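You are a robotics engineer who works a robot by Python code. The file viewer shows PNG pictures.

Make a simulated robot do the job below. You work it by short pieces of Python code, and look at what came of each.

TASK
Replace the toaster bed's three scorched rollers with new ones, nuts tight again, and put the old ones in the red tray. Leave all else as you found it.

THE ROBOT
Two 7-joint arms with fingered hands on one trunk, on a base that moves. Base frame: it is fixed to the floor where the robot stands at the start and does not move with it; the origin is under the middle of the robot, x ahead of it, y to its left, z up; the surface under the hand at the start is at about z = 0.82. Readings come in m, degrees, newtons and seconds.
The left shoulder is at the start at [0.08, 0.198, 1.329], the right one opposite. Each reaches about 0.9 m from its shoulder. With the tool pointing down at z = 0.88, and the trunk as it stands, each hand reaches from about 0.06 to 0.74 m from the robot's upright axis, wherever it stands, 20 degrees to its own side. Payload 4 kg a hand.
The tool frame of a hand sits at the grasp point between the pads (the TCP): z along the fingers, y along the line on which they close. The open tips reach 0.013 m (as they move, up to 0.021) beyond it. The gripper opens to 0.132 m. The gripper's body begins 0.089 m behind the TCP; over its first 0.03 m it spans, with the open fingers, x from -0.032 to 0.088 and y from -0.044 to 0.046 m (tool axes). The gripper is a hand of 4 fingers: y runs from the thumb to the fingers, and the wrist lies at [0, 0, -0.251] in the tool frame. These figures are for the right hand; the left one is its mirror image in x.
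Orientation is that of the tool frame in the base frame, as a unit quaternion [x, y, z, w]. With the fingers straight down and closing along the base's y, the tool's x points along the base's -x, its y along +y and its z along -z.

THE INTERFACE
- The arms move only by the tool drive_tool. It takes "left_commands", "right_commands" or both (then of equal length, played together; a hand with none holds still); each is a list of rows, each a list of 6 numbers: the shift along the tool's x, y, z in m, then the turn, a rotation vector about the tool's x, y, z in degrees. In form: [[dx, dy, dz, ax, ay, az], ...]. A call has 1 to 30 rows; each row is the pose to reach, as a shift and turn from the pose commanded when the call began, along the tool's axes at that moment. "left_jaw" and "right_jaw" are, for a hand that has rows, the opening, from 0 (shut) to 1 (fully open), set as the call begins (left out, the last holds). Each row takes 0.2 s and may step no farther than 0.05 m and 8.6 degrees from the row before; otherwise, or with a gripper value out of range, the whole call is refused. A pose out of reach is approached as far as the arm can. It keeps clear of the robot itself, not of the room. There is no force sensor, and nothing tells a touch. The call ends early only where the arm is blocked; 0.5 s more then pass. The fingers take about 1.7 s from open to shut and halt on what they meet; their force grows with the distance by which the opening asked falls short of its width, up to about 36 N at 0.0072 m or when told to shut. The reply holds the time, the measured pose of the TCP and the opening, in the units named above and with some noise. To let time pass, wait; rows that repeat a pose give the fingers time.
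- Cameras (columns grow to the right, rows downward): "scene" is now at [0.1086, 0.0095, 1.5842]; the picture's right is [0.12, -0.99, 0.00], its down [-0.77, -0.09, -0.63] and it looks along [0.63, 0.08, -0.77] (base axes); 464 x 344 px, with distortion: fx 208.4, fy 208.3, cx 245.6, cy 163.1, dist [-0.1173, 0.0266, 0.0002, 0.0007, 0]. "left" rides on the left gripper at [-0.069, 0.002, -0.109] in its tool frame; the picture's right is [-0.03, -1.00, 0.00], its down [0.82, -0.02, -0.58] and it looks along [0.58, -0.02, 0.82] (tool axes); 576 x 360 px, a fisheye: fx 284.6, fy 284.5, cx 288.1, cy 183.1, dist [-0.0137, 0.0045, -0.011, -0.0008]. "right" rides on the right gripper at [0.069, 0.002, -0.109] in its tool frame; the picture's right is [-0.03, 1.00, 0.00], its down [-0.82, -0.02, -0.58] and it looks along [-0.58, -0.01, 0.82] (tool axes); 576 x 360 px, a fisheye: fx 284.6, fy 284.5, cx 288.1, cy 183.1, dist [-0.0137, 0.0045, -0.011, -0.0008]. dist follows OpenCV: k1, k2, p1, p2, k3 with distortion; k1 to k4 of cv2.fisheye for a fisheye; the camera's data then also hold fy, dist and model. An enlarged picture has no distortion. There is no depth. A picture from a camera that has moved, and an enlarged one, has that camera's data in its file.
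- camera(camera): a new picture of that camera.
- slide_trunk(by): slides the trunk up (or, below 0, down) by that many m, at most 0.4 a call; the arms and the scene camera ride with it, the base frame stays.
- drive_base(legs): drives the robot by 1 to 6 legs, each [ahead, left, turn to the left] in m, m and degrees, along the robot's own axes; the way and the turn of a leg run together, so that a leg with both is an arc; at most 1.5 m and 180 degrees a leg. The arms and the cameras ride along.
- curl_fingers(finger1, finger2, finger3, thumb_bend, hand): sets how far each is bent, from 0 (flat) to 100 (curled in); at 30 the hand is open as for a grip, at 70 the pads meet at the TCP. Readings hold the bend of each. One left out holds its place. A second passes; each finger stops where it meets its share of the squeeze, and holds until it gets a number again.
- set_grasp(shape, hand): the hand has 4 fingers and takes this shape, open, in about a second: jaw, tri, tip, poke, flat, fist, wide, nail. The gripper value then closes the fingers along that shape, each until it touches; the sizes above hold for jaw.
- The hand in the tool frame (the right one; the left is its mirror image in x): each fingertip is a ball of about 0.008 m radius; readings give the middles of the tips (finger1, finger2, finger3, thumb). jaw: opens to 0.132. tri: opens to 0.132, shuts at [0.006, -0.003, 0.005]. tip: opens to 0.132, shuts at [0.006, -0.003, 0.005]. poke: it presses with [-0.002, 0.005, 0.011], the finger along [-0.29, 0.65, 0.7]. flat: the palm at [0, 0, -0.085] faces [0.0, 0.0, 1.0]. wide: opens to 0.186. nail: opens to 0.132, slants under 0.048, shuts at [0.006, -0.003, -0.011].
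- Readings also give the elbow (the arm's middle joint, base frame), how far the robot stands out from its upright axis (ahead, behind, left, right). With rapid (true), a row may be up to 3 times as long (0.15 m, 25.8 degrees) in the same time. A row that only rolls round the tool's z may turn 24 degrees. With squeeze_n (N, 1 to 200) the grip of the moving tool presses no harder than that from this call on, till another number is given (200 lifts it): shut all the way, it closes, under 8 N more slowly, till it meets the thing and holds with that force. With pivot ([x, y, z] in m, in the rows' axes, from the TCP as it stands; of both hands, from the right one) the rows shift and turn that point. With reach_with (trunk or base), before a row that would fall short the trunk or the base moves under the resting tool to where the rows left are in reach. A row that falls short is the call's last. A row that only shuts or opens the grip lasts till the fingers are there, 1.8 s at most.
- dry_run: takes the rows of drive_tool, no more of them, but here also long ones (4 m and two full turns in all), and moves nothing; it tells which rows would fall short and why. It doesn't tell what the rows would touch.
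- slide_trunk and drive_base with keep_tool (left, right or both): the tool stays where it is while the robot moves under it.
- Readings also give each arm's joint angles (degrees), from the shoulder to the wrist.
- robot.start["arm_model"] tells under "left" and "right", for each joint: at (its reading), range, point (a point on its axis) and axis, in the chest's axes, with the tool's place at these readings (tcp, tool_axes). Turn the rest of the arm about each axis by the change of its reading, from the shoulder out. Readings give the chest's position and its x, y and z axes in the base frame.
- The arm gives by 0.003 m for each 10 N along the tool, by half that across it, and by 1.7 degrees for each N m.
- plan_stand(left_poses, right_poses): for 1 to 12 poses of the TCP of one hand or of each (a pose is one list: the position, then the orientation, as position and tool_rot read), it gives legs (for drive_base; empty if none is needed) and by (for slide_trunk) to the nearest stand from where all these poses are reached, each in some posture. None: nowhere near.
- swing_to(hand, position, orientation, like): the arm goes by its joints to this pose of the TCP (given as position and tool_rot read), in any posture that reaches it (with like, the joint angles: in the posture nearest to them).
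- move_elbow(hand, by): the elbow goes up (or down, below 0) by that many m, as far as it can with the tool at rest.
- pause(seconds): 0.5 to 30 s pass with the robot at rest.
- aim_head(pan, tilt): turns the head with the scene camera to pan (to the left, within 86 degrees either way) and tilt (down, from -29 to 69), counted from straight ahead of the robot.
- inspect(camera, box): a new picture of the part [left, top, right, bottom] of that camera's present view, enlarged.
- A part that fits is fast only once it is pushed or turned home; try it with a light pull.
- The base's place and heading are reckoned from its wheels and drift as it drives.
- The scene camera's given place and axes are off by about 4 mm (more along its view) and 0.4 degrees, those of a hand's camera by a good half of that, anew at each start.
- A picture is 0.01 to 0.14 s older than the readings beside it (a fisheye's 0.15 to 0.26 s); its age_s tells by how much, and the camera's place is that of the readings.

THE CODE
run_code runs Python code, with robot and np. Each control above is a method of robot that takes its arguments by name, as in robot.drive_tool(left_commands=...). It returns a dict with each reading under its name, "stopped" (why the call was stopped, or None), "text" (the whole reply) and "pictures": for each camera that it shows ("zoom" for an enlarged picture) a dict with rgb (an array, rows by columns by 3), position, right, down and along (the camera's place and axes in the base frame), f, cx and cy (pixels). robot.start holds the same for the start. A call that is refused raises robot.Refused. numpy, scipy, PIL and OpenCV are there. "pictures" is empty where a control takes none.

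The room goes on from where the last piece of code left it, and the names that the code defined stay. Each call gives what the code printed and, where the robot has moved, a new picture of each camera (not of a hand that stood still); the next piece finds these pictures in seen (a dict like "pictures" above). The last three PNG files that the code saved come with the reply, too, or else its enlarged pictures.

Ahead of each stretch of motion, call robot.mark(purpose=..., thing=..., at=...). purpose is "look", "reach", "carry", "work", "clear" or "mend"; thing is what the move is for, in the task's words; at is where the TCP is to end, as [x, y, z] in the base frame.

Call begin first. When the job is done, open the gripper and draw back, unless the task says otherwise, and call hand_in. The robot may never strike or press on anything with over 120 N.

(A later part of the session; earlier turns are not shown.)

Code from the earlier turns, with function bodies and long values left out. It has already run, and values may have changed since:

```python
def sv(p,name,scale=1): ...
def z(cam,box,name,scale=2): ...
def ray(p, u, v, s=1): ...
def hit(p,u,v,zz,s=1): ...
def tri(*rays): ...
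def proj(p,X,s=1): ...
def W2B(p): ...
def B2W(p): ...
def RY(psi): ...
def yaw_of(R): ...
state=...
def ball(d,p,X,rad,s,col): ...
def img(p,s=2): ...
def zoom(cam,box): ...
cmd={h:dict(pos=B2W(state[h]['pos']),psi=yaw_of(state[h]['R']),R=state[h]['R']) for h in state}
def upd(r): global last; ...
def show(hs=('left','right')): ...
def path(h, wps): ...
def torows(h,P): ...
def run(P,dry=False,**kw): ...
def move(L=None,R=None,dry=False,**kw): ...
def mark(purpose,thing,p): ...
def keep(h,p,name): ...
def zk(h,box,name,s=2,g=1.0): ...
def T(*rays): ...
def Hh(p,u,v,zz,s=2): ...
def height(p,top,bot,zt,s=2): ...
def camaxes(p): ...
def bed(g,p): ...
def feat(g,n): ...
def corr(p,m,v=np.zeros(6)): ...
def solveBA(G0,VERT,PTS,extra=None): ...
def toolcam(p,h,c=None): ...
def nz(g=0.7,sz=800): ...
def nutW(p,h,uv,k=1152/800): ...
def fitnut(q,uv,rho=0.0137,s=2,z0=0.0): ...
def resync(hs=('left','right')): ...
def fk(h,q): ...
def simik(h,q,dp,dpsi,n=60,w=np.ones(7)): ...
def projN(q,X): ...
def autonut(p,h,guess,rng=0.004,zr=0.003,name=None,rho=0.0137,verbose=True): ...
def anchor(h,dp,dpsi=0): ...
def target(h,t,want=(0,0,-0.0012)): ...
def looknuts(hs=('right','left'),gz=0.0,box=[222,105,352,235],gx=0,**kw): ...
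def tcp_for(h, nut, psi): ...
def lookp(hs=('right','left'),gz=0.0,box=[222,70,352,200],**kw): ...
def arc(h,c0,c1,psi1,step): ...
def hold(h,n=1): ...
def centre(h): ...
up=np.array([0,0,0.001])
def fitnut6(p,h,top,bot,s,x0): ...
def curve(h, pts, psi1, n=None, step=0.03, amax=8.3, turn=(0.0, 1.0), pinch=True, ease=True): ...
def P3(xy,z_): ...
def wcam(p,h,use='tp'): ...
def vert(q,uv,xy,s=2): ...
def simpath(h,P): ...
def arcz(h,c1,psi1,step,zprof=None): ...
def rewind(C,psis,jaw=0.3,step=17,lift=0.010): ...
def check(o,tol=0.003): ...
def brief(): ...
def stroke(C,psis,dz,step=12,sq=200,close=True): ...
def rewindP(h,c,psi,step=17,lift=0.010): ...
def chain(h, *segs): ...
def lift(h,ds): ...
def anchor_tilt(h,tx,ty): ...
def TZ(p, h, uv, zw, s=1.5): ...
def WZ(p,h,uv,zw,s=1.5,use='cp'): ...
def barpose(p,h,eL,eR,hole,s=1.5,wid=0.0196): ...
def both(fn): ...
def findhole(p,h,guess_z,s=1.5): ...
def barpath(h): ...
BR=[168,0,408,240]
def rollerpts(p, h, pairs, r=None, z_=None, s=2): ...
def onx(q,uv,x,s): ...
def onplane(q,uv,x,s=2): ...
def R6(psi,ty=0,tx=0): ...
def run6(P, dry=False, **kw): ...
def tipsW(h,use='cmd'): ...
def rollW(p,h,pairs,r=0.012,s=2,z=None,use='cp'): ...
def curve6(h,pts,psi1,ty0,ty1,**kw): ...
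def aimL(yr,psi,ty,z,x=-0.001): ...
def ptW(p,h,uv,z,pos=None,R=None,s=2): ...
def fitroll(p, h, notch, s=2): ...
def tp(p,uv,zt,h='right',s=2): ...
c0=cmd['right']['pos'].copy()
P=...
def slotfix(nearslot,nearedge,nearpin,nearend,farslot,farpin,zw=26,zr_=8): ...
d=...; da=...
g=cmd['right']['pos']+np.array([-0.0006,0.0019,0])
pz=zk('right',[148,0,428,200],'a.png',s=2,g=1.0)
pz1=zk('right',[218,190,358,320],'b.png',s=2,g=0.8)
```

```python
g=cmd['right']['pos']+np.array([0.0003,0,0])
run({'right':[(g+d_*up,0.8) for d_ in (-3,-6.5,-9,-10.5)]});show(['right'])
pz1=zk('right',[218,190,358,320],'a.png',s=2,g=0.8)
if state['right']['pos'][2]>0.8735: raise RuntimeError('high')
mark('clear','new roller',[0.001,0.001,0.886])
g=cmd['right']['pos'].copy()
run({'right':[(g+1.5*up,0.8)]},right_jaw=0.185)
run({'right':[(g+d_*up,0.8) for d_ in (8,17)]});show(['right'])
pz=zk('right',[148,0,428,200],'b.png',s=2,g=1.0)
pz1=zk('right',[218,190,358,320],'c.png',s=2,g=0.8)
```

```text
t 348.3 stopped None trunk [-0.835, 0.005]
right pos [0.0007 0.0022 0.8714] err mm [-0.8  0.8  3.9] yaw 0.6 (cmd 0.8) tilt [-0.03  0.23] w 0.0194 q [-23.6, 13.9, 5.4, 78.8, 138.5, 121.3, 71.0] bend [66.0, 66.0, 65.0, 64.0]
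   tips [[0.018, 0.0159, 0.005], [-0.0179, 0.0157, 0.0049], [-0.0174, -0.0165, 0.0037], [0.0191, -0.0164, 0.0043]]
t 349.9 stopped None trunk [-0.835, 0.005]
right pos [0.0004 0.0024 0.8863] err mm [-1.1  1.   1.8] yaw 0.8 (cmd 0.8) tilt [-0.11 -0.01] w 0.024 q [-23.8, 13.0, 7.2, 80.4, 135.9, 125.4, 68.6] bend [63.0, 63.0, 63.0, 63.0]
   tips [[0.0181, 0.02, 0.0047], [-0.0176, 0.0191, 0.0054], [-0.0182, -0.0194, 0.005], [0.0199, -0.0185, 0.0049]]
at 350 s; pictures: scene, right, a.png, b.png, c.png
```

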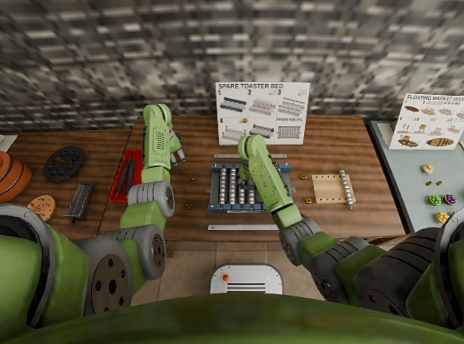

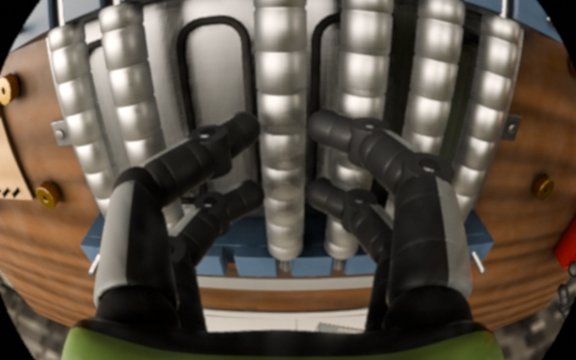

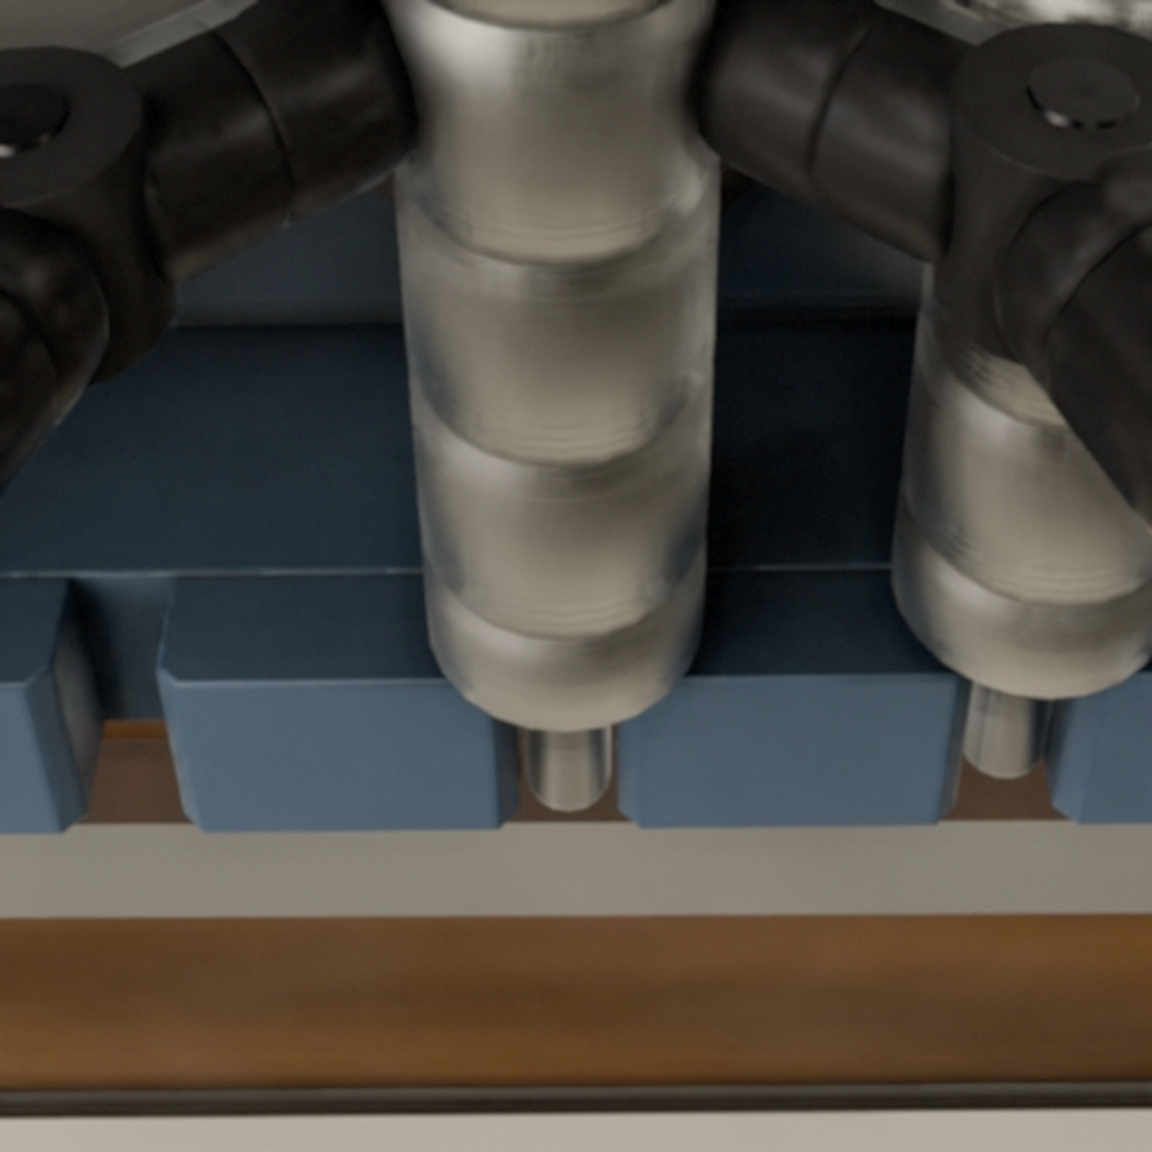

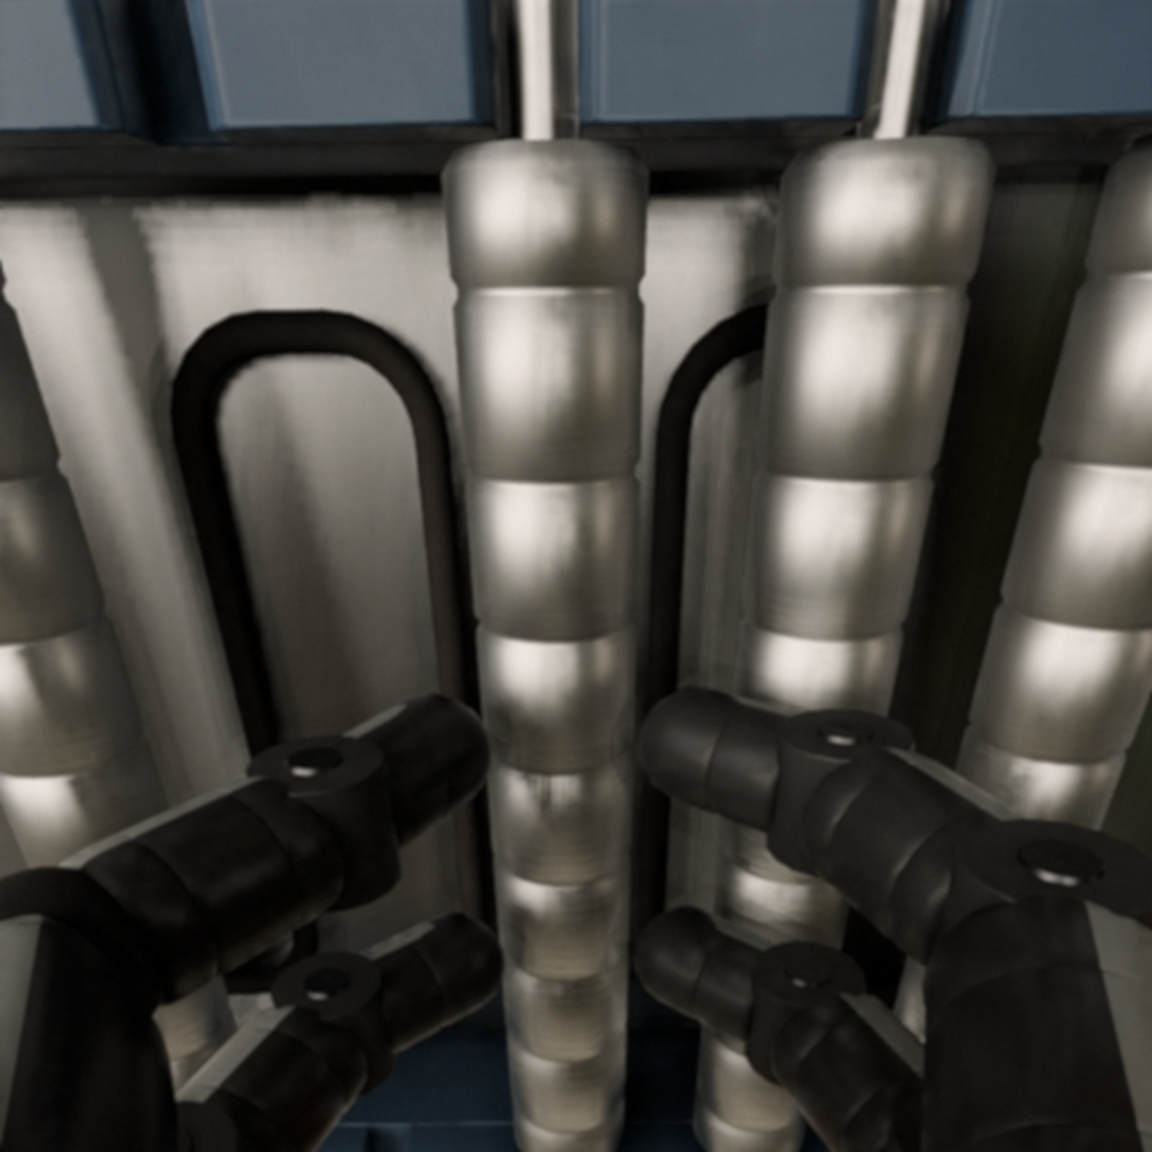

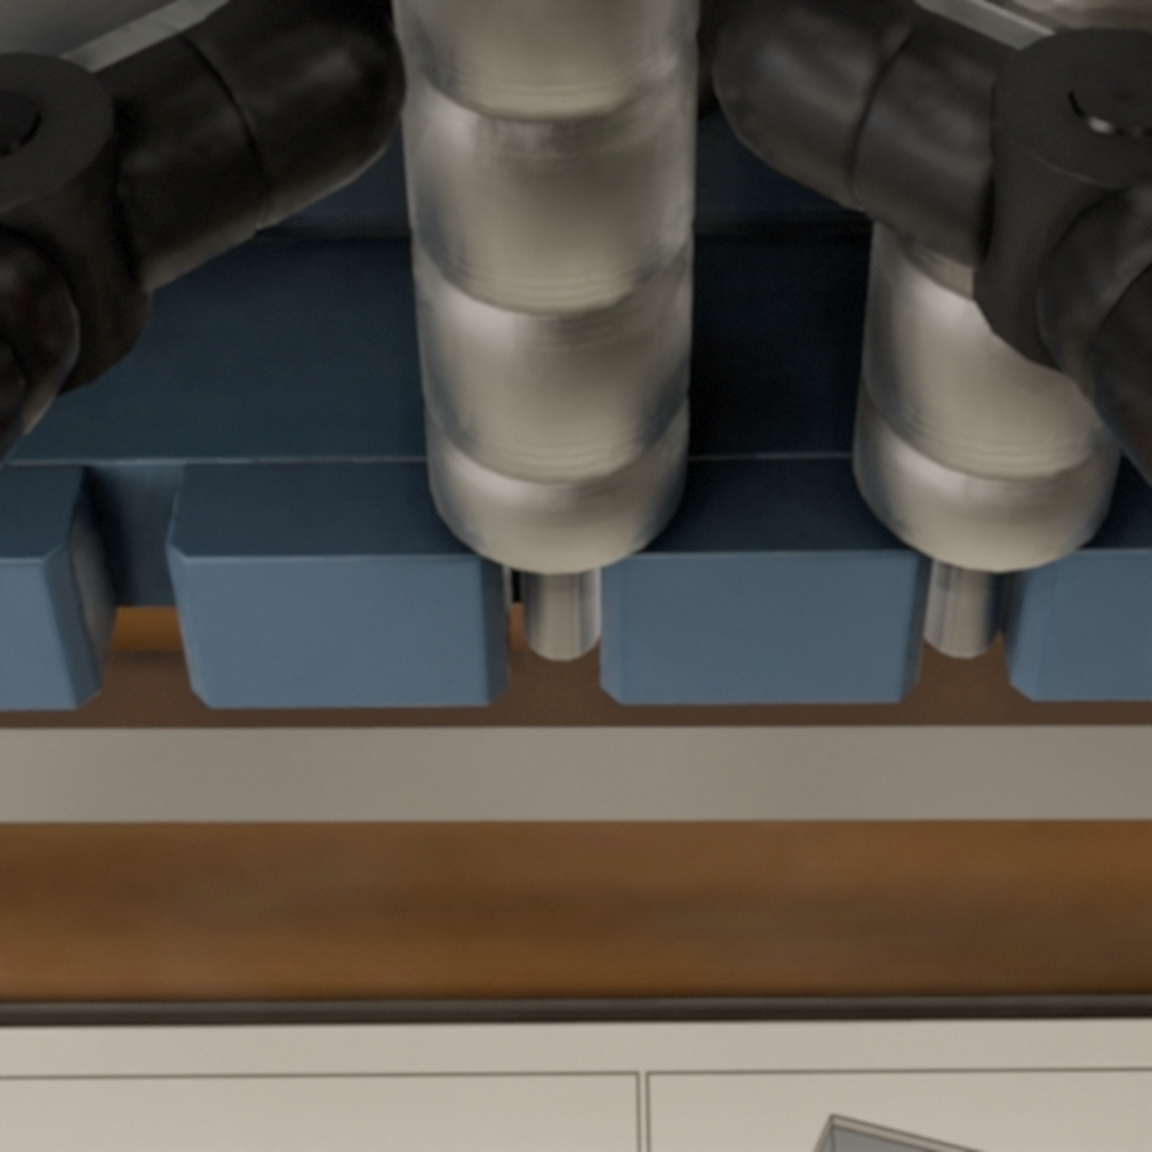

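```python
mark('reach','new roller',[0.0015,-0.4225,0.8440])
c0=cmd['right']['pos'].copy()
P=curve('right',[[c0[0],c0[1]-0.01,0.908],[0.001,-0.38,0.908],[0.0015,-0.4225,0.895],[0.0015,-0.4225,0.864]],0,pinch=False,step=0.045)
run({'right':P},right_jaw=0.25);show(['right'])
pz=zk('right',BR,'a.png',s=2,g=1.0)
```

```text
t 353.9 stopped None trunk [-0.835, 0.005]
right pos [-0.0009 -0.423   0.8661] err mm [-2.4 -0.5  2.1] yaw -0.2 (cmd 0.0) tilt [-0.37  0.19] w 0.0336 q [31.7, 19.7, 7.5, 66.6, 141.7, 115.3, 19.8] bend [60.0, 60.0, 60.0, 60.0]
   tips [[0.0172, 0.0253, 0.0043], [-0.0185, 0.0256, 0.005], [-0.0183, -0.0244, 0.0053], [0.0193, -0.0249, 0.0051]]
at 354 s; pictures: scene, right, a.png
```

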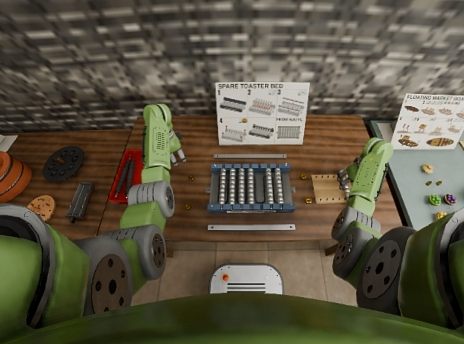

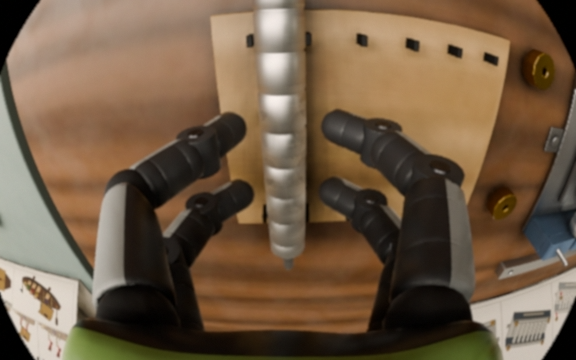

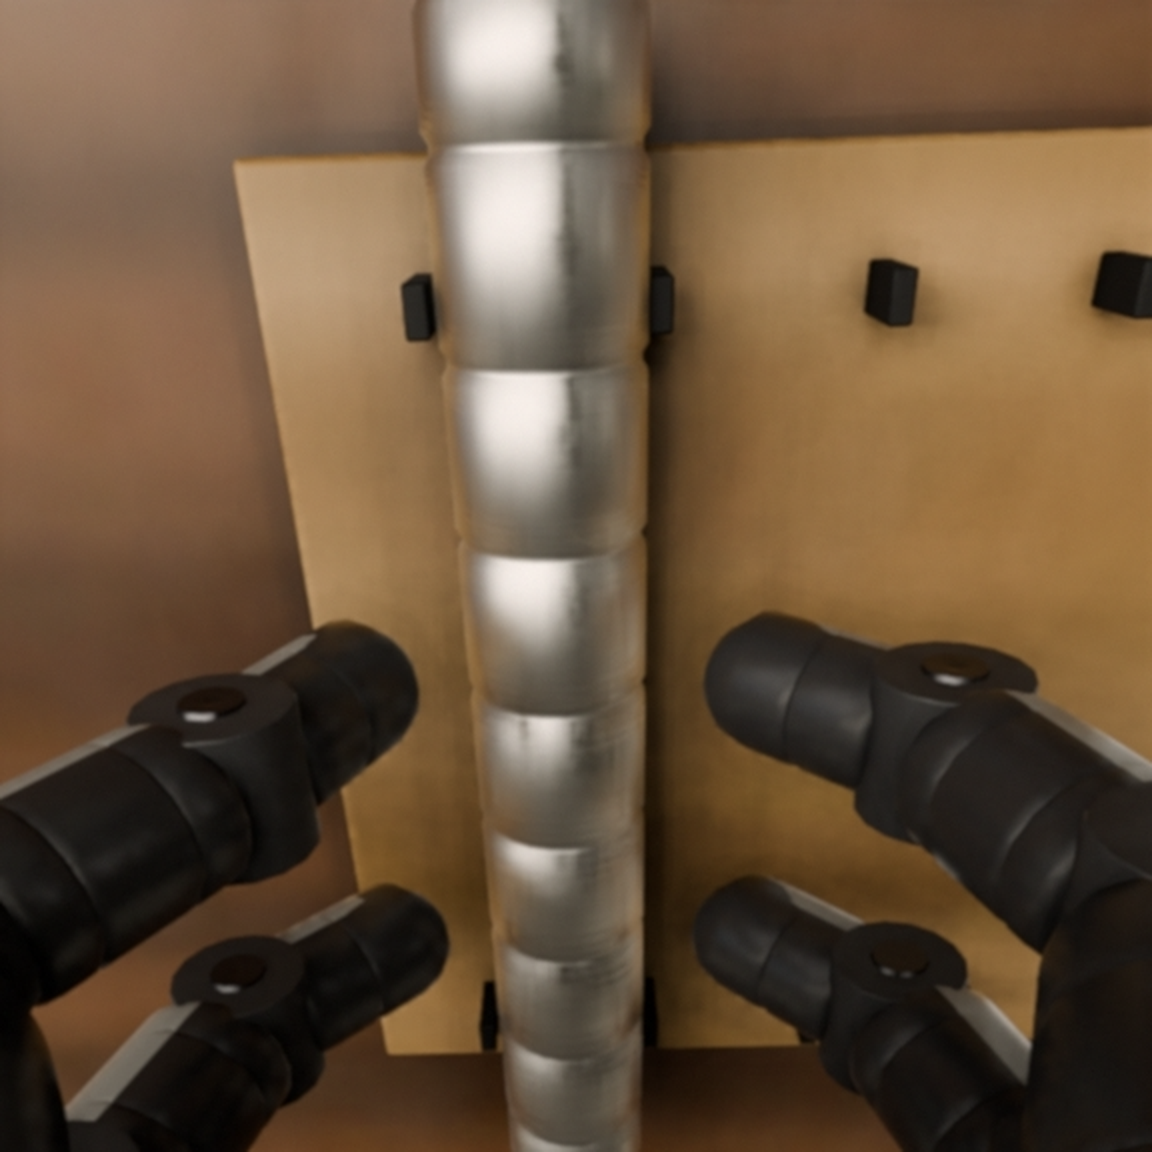

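```python
v=fitroll(pz,'right',{-70:((430,146),(644,139)),-50:((448,362),(644,356)),-30:((463,540),(643,535)),-10:((475,688),(642,683))})
g=cmd['right']['pos']+np.array([-(v[0]+0.8)/1000,(v[1]+0.2)/1000,0]);g[2]=0.8440;print(g)
run({'right':[(g+d_*up,0) for d_ in (11,4,0)]});show(['right'])
run({'right':[(g,0)]},right_jaw=0,squeeze_n=30);show(['right'])
mark('carry','new roller',[0.0,-0.039,0.871])
run({'right':lift('right',[3,8,16,27])});show(['right'])
pz=zk('right',BR,'a.png',s=2,g=1.0)
```

```text
centre tool mm [-0.3 -1.2 27.7] slopes deg [0.08 0.32] r 11.2 rms 0.9
[ 0.001  -0.4235  0.844 ]
t 354.7 stopped None trunk [-0.835, 0.005]
right pos [-0.0001 -0.4235  0.8448] err mm [-1.2 -0.   0.8] yaw -0.2 (cmd 0.0) tilt [-0.37  0.19] w 0.0336 q [31.8, 21.5, 4.9, 63.3, 144.7, 109.5, 22.7] bend [60.0, 60.0, 60.0, 60.0]
   tips [[0.0172, 0.0253, 0.0043], [-0.0185, 0.0256, 0.005], [-0.0183, -0.0244, 0.0053], [0.0193, -0.0249, 0.0051]]
t 355.8 stopped None trunk [-0.835, 0.005]
right pos [-0.0001 -0.4235  0.8452] err mm [-1.2 -0.   1.2] yaw -0.2 (cmd 0.0) tilt [-0.37  0.19] w 0.0206 q [31.8, 21.4, 4.9, 63.4, 144.8, 109.4, 22.7] bend [65.0, 65.0, 65.0, 64.0]
   tips [[0.0186, 0.016, 0.0046], [-0.018, 0.0164, 0.0055], [-0.0183, -0.0171, 0.0037], [0.0193, -0.0166, 0.004]]
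t 357.1 stopped None trunk [-0.835, 0.005]
right pos [-0.0029 -0.4243  0.8718] err mm [-3.9 -0.9  0.8] yaw -0.1 (cmd 0.0) tilt [-0.24  0.09] w 0.021 q [32.0, 19.2, 8.4, 67.2, 140.9, 116.7, 18.7] bend [65.0, 65.0, 65.0, 64.0]
   tips [[0.0186, 0.016, 0.0046], [-0.018, 0.0164, 0.0055], [-0.0185, -0.0161, 0.003], [0.0185, -0.0161, 0.0034]]
at 357 s; pictures: scene, right, a.png
```

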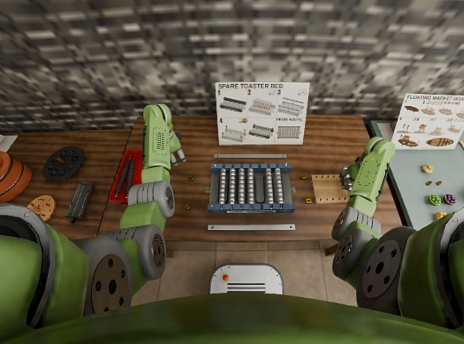

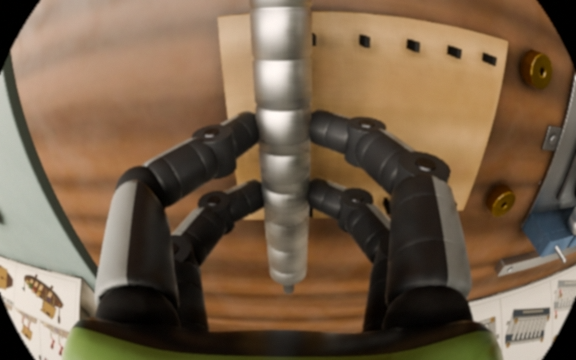

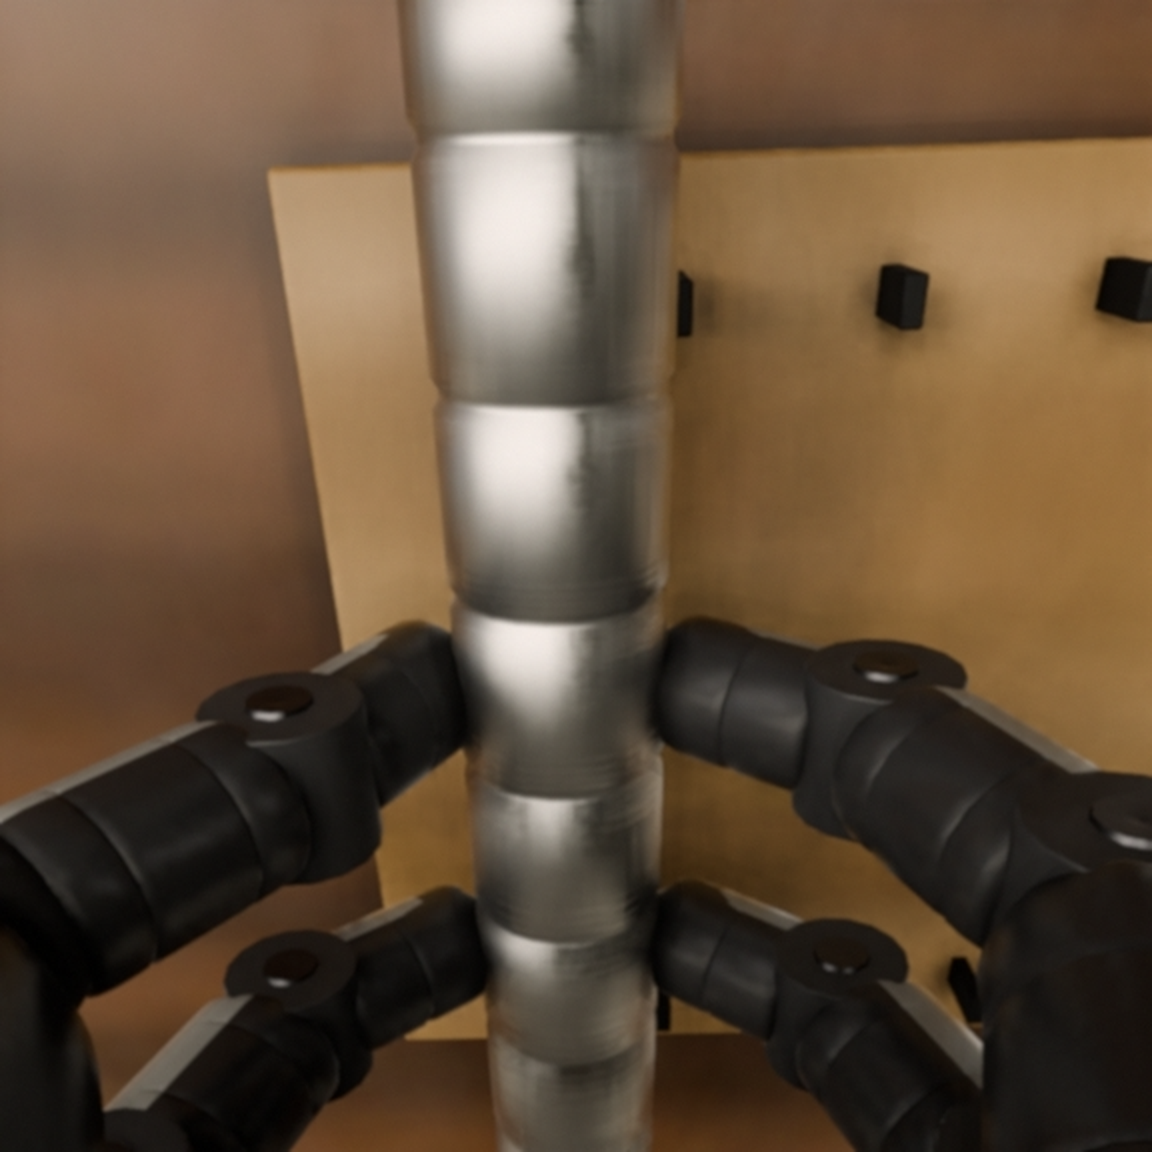

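```python
v=fitroll(pz,'right',{-70:((418,137),(675,131)),-50:((441,392),(668,386)),-30:((457,598),(661,592))})
c0=cmd['right']['pos'].copy()
P=curve('right',[[c0[0],c0[1]+0.005,0.905],[0.001,-0.28,0.922],[0.0008,-0.07,0.918],[0.0008,-0.0388,0.911],[0.0008,-0.0388,0.888]],0.5,pinch=False,step=0.04)
run({'right':P});show(['right'])
pz=zk('right',[148,0,428,200],'a.png',s=2,g=1.0)
pz1=zk('right',[218,190,358,320],'b.png',s=2,g=0.8)
```

```text
centre tool mm [ 0.2 -0.2  4.6] slopes deg [-0.35 -0.65] r 11.0 rms 0.6
t 361.1 stopped None trunk [-0.835, 0.005]
right pos [-0.0004 -0.0382  0.8905] err mm [-1.2  0.6  2.5] yaw 0.2 (cmd 0.5) tilt [-0.38  0.3 ] w 0.021 q [-18.5, 8.4, 11.1, 83.0, 134.3, 128.6, 61.8] bend [65.0, 65.0, 66.0, 64.0]
   tips [[0.0186, 0.016, 0.0046], [-0.018, 0.0164, 0.0055], [-0.0185, -0.0161, 0.003], [0.0185, -0.0161, 0.0034]]
at 361 s; pictures: scene, right, a.png, b.png
```

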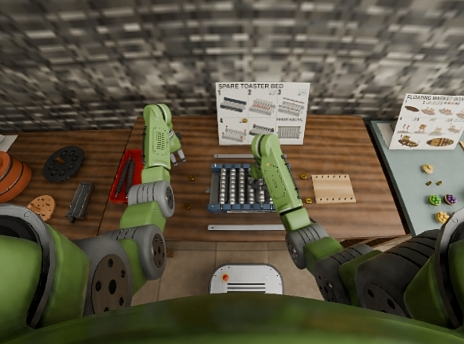

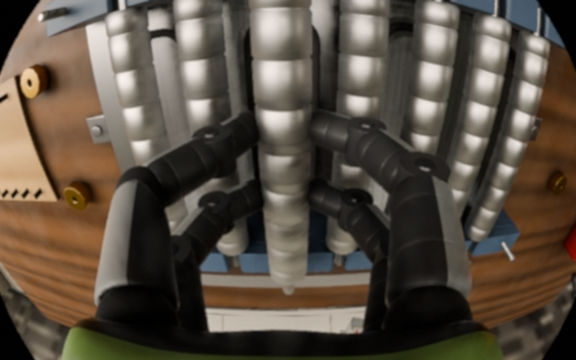

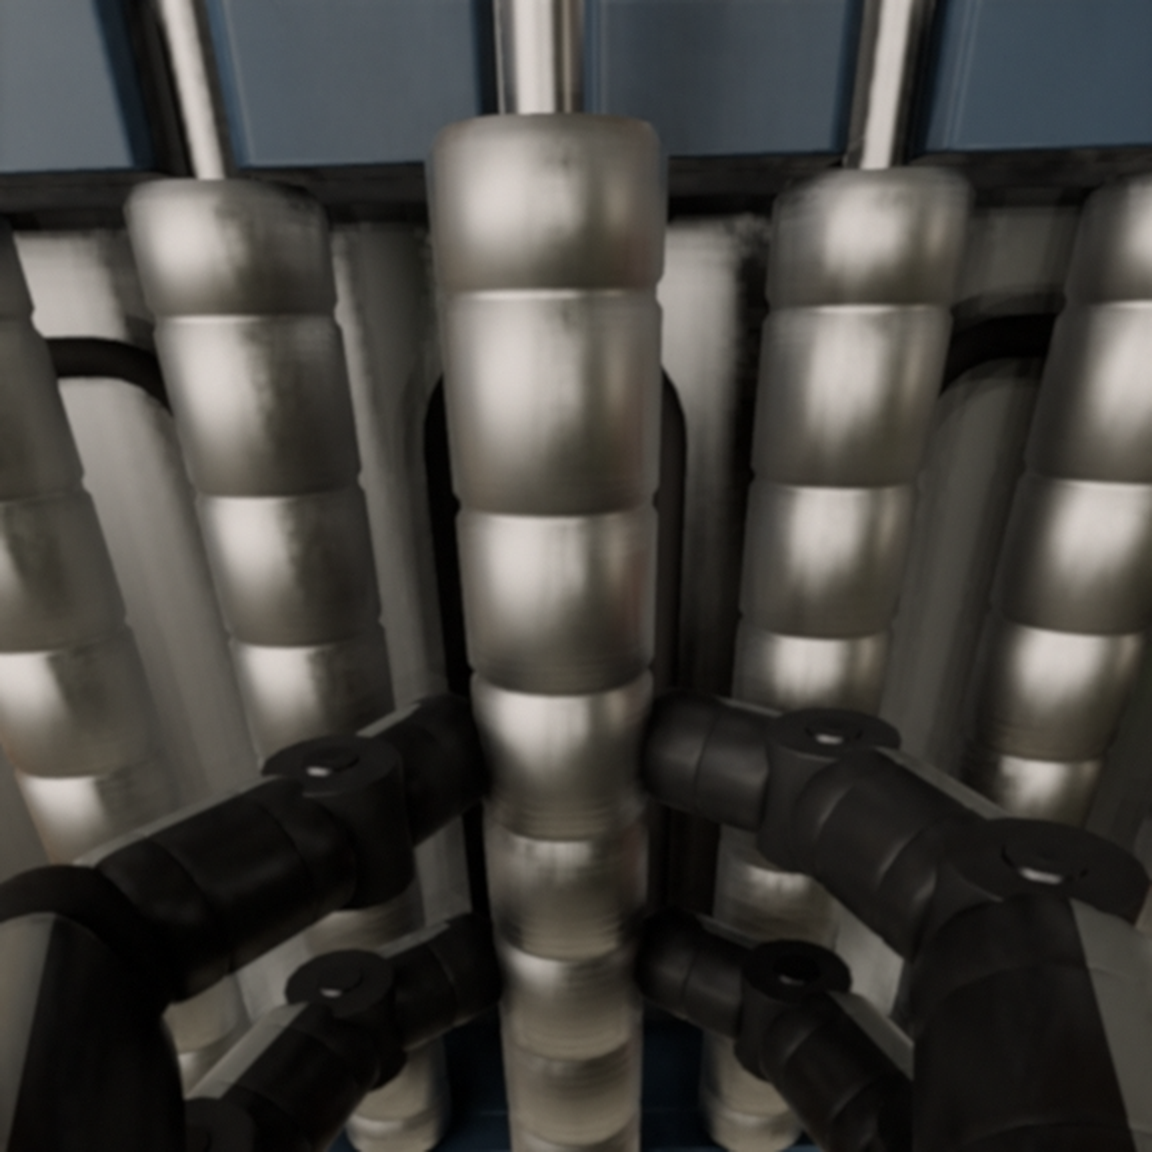

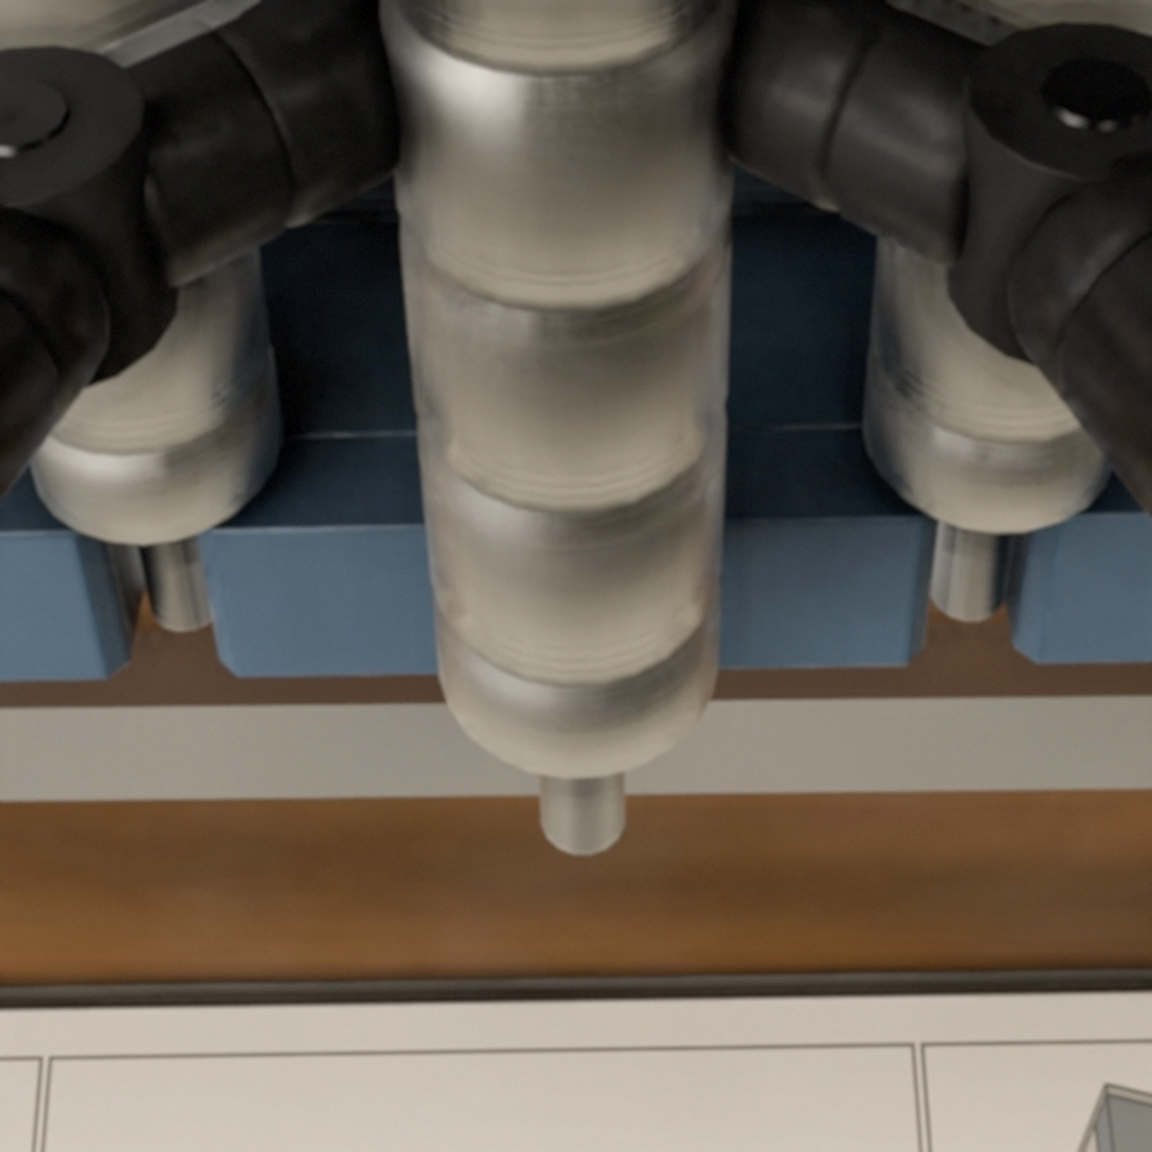

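```python
d,da=slotfix([(477,100),(602,100)],[(420,161),(680,155)],(541,50),(546,115),[(106,680),(238,676),(910,665),(1036,662)],(583,826),zw=22.7,zr_=4.6);print(d,da)
g=cmd['right']['pos']+d*np.array([1,0.8,1]);a_=cmd['right']['psi']+da
run({'right':[(g+d_*up,a_) for d_ in (-1,-5,-10,-13)]});show(['right'])
pz=zk('right',[148,0,428,200],'a.png',s=2,g=1.0)
pz1=zk('right',[218,190,358,320],'b.png',s=2,g=0.8)
```

```text
near dy -0.8 far dy -1.2 near gap 0.0 [87.15 -0.8  22.7 ] [-105.65   -2.05   22.7 ] [-104.    -0.9    4.6]
[ 0.002 -0.001  0.   ] -0.10554485699778406
t 362.2 stopped None trunk [-0.835, 0.005]
right pos [ 0.0002 -0.0395  0.8774] err mm [-2.6  0.1  2.4] yaw 0.3 (cmd 0.4) tilt [0.09 0.24] w 0.0214 q [-18.4, 9.2, 9.3, 81.6, 136.9, 124.1, 64.4] bend [65.0, 66.0, 66.0, 64.0]
   tips [[0.0186, 0.016, 0.0046], [-0.0178, 0.0165, 0.0043], [-0.0185, -0.0161, 0.003], [0.0185, -0.0161, 0.0034]]
at 362 s; pictures: scene, right, a.png, b.png
```

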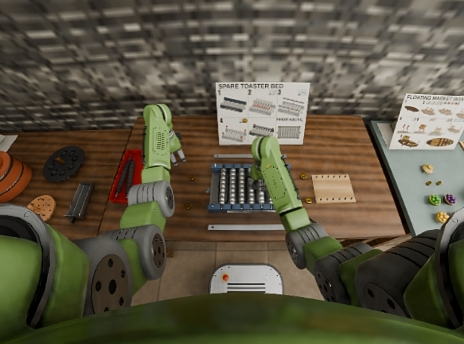

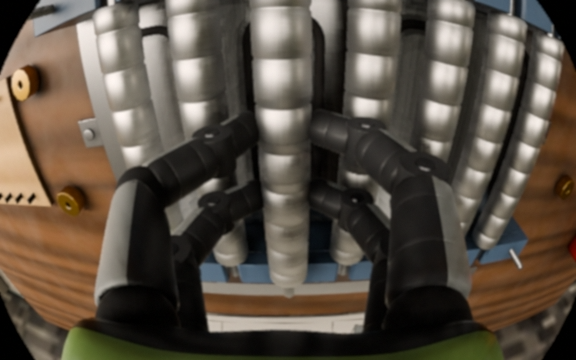

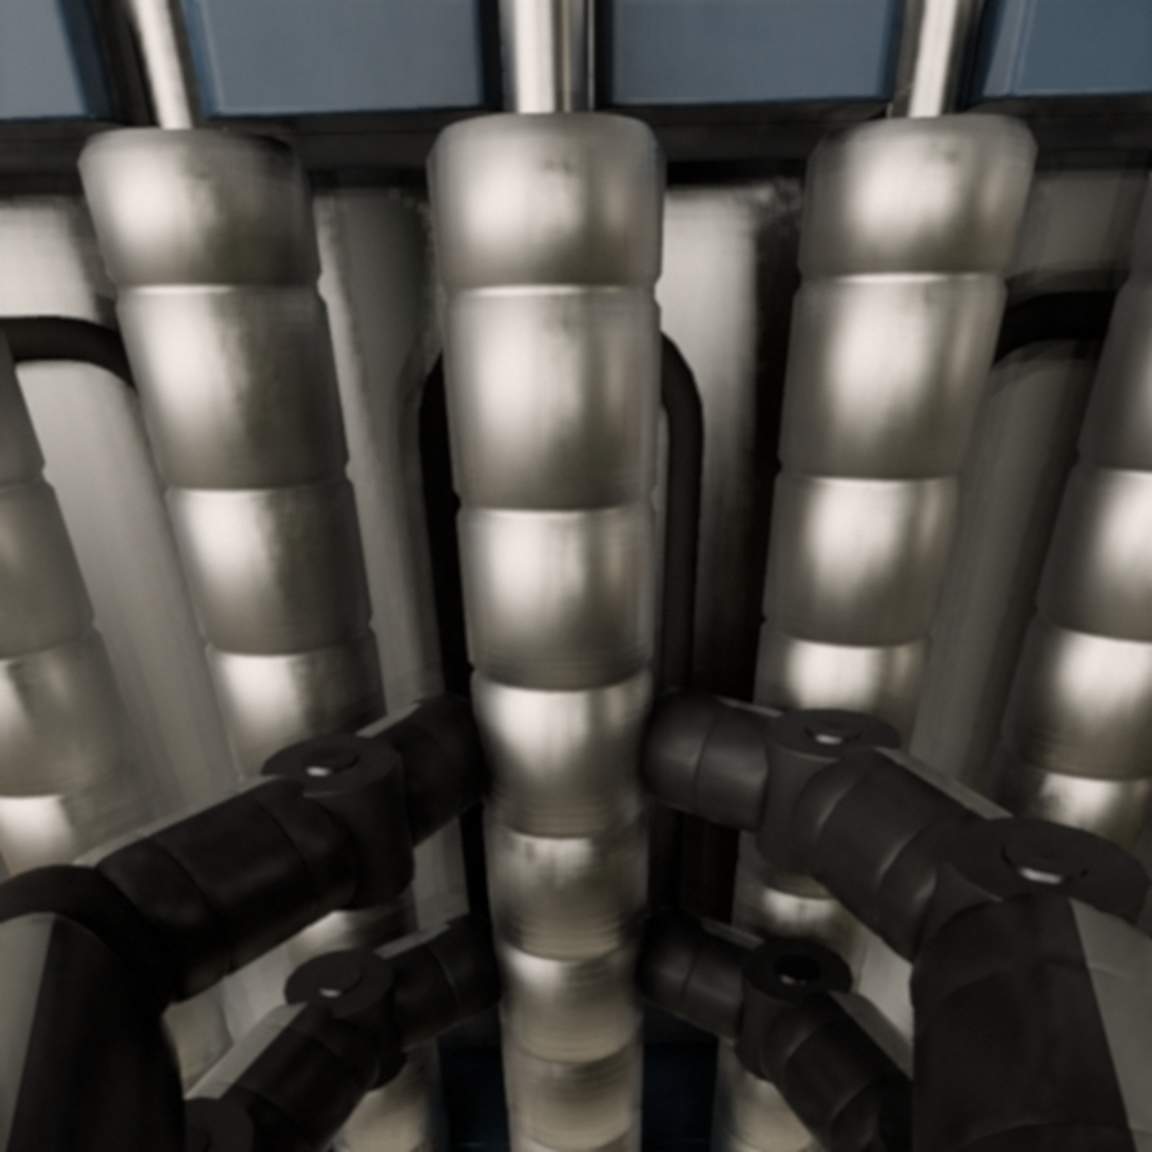

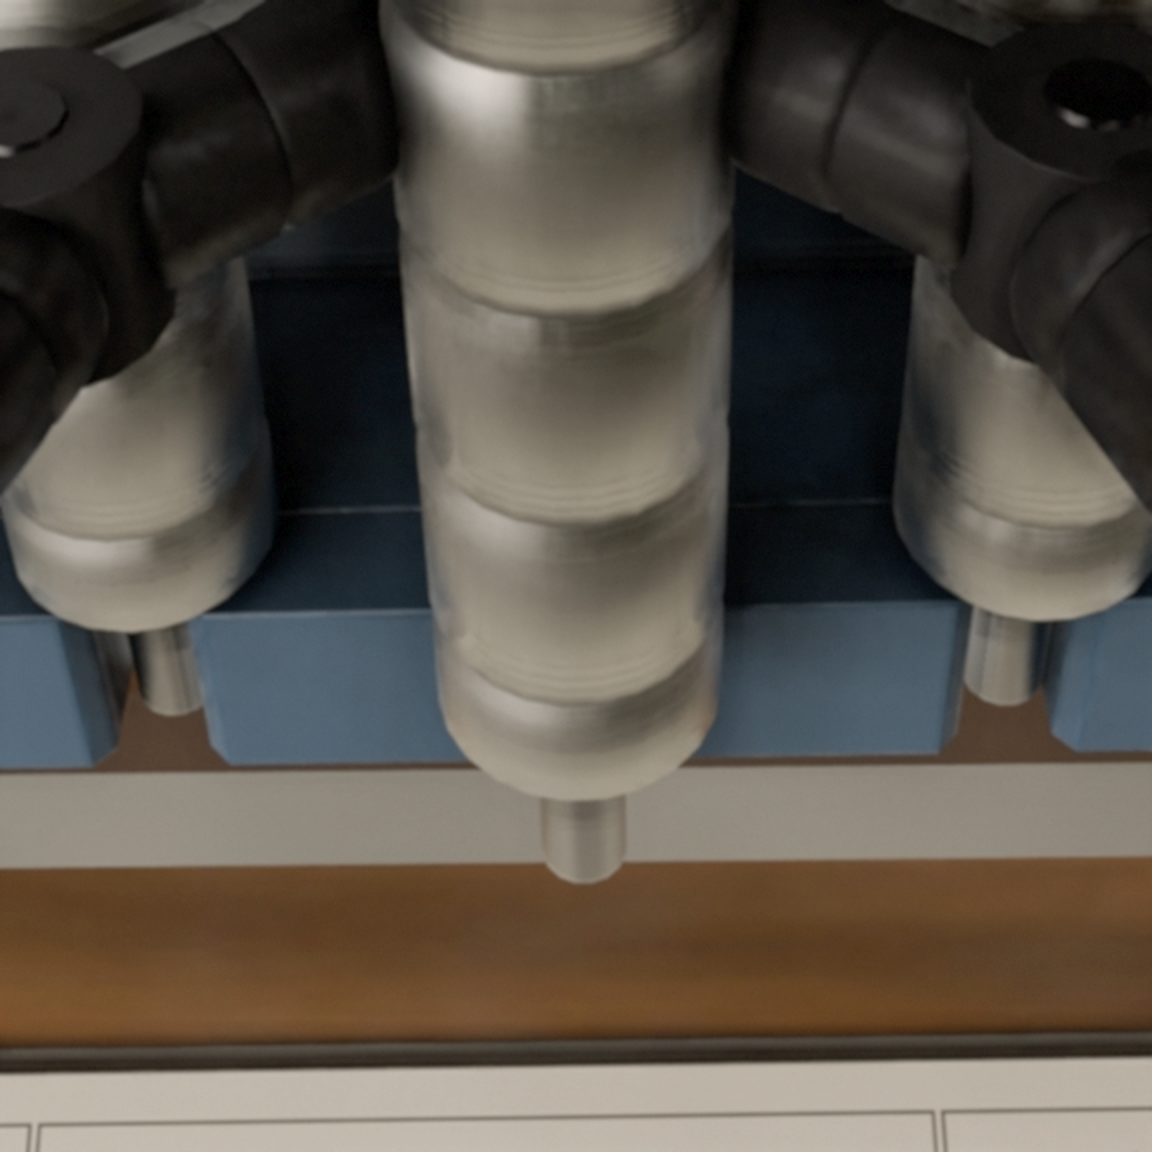

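```python
d,da=slotfix([(480,80),(612,80)],[(420,110),(680,103)],(544,50),(546,113),[(93,767),(229,764),(942,754),(1076,750)],(584,853),zw=9.6,zr_=3.5);print(d,da)
g=cmd['right']['pos']+np.array([-0.0015,0.0002,0]);a_=cmd['right']['psi']
run6({'right':[(g+d_*up,a_,0,tx) for d_,tx in ((0,-1),(-2.5,-1.8),(-5.5,-1.8),(-7.5,-1.8),(-8.3,-1.8))]});show(['right'])
pz=zk('right',[148,0,428,200],'a.png',s=2,g=1.0)
pz1=zk('right',[218,190,358,320],'b.png',s=2,g=0.8)
```

```text
near dy -0.1 far dy 0.1 near gap 2.5 [86.75  0.2   9.6 ] [-101.1     -0.775    9.6  ] [-106.6   -0.9    3.5]
[-0.0005  0.      0.    ] 0.06785026521286117
t 363.4 stopped None trunk [-0.835, 0.005]
right pos [ 0.0007 -0.0387  0.8724] err mm [-0.6  0.7  5.7] yaw 0.2 (cmd 0.4) tilt [-1.63  0.16] w 0.0211 q [-18.2, 10.8, 8.6, 79.1, 137.3, 124.3, 64.1] bend [65.0, 66.0, 66.0, 64.0]
   tips [[0.0186, 0.016, 0.0046], [-0.0178, 0.0165, 0.0043], [-0.0185, -0.0161, 0.003], [0.0185, -0.0161, 0.0034]]
at 363 s; pictures: scene, right, a.png, b.png
```

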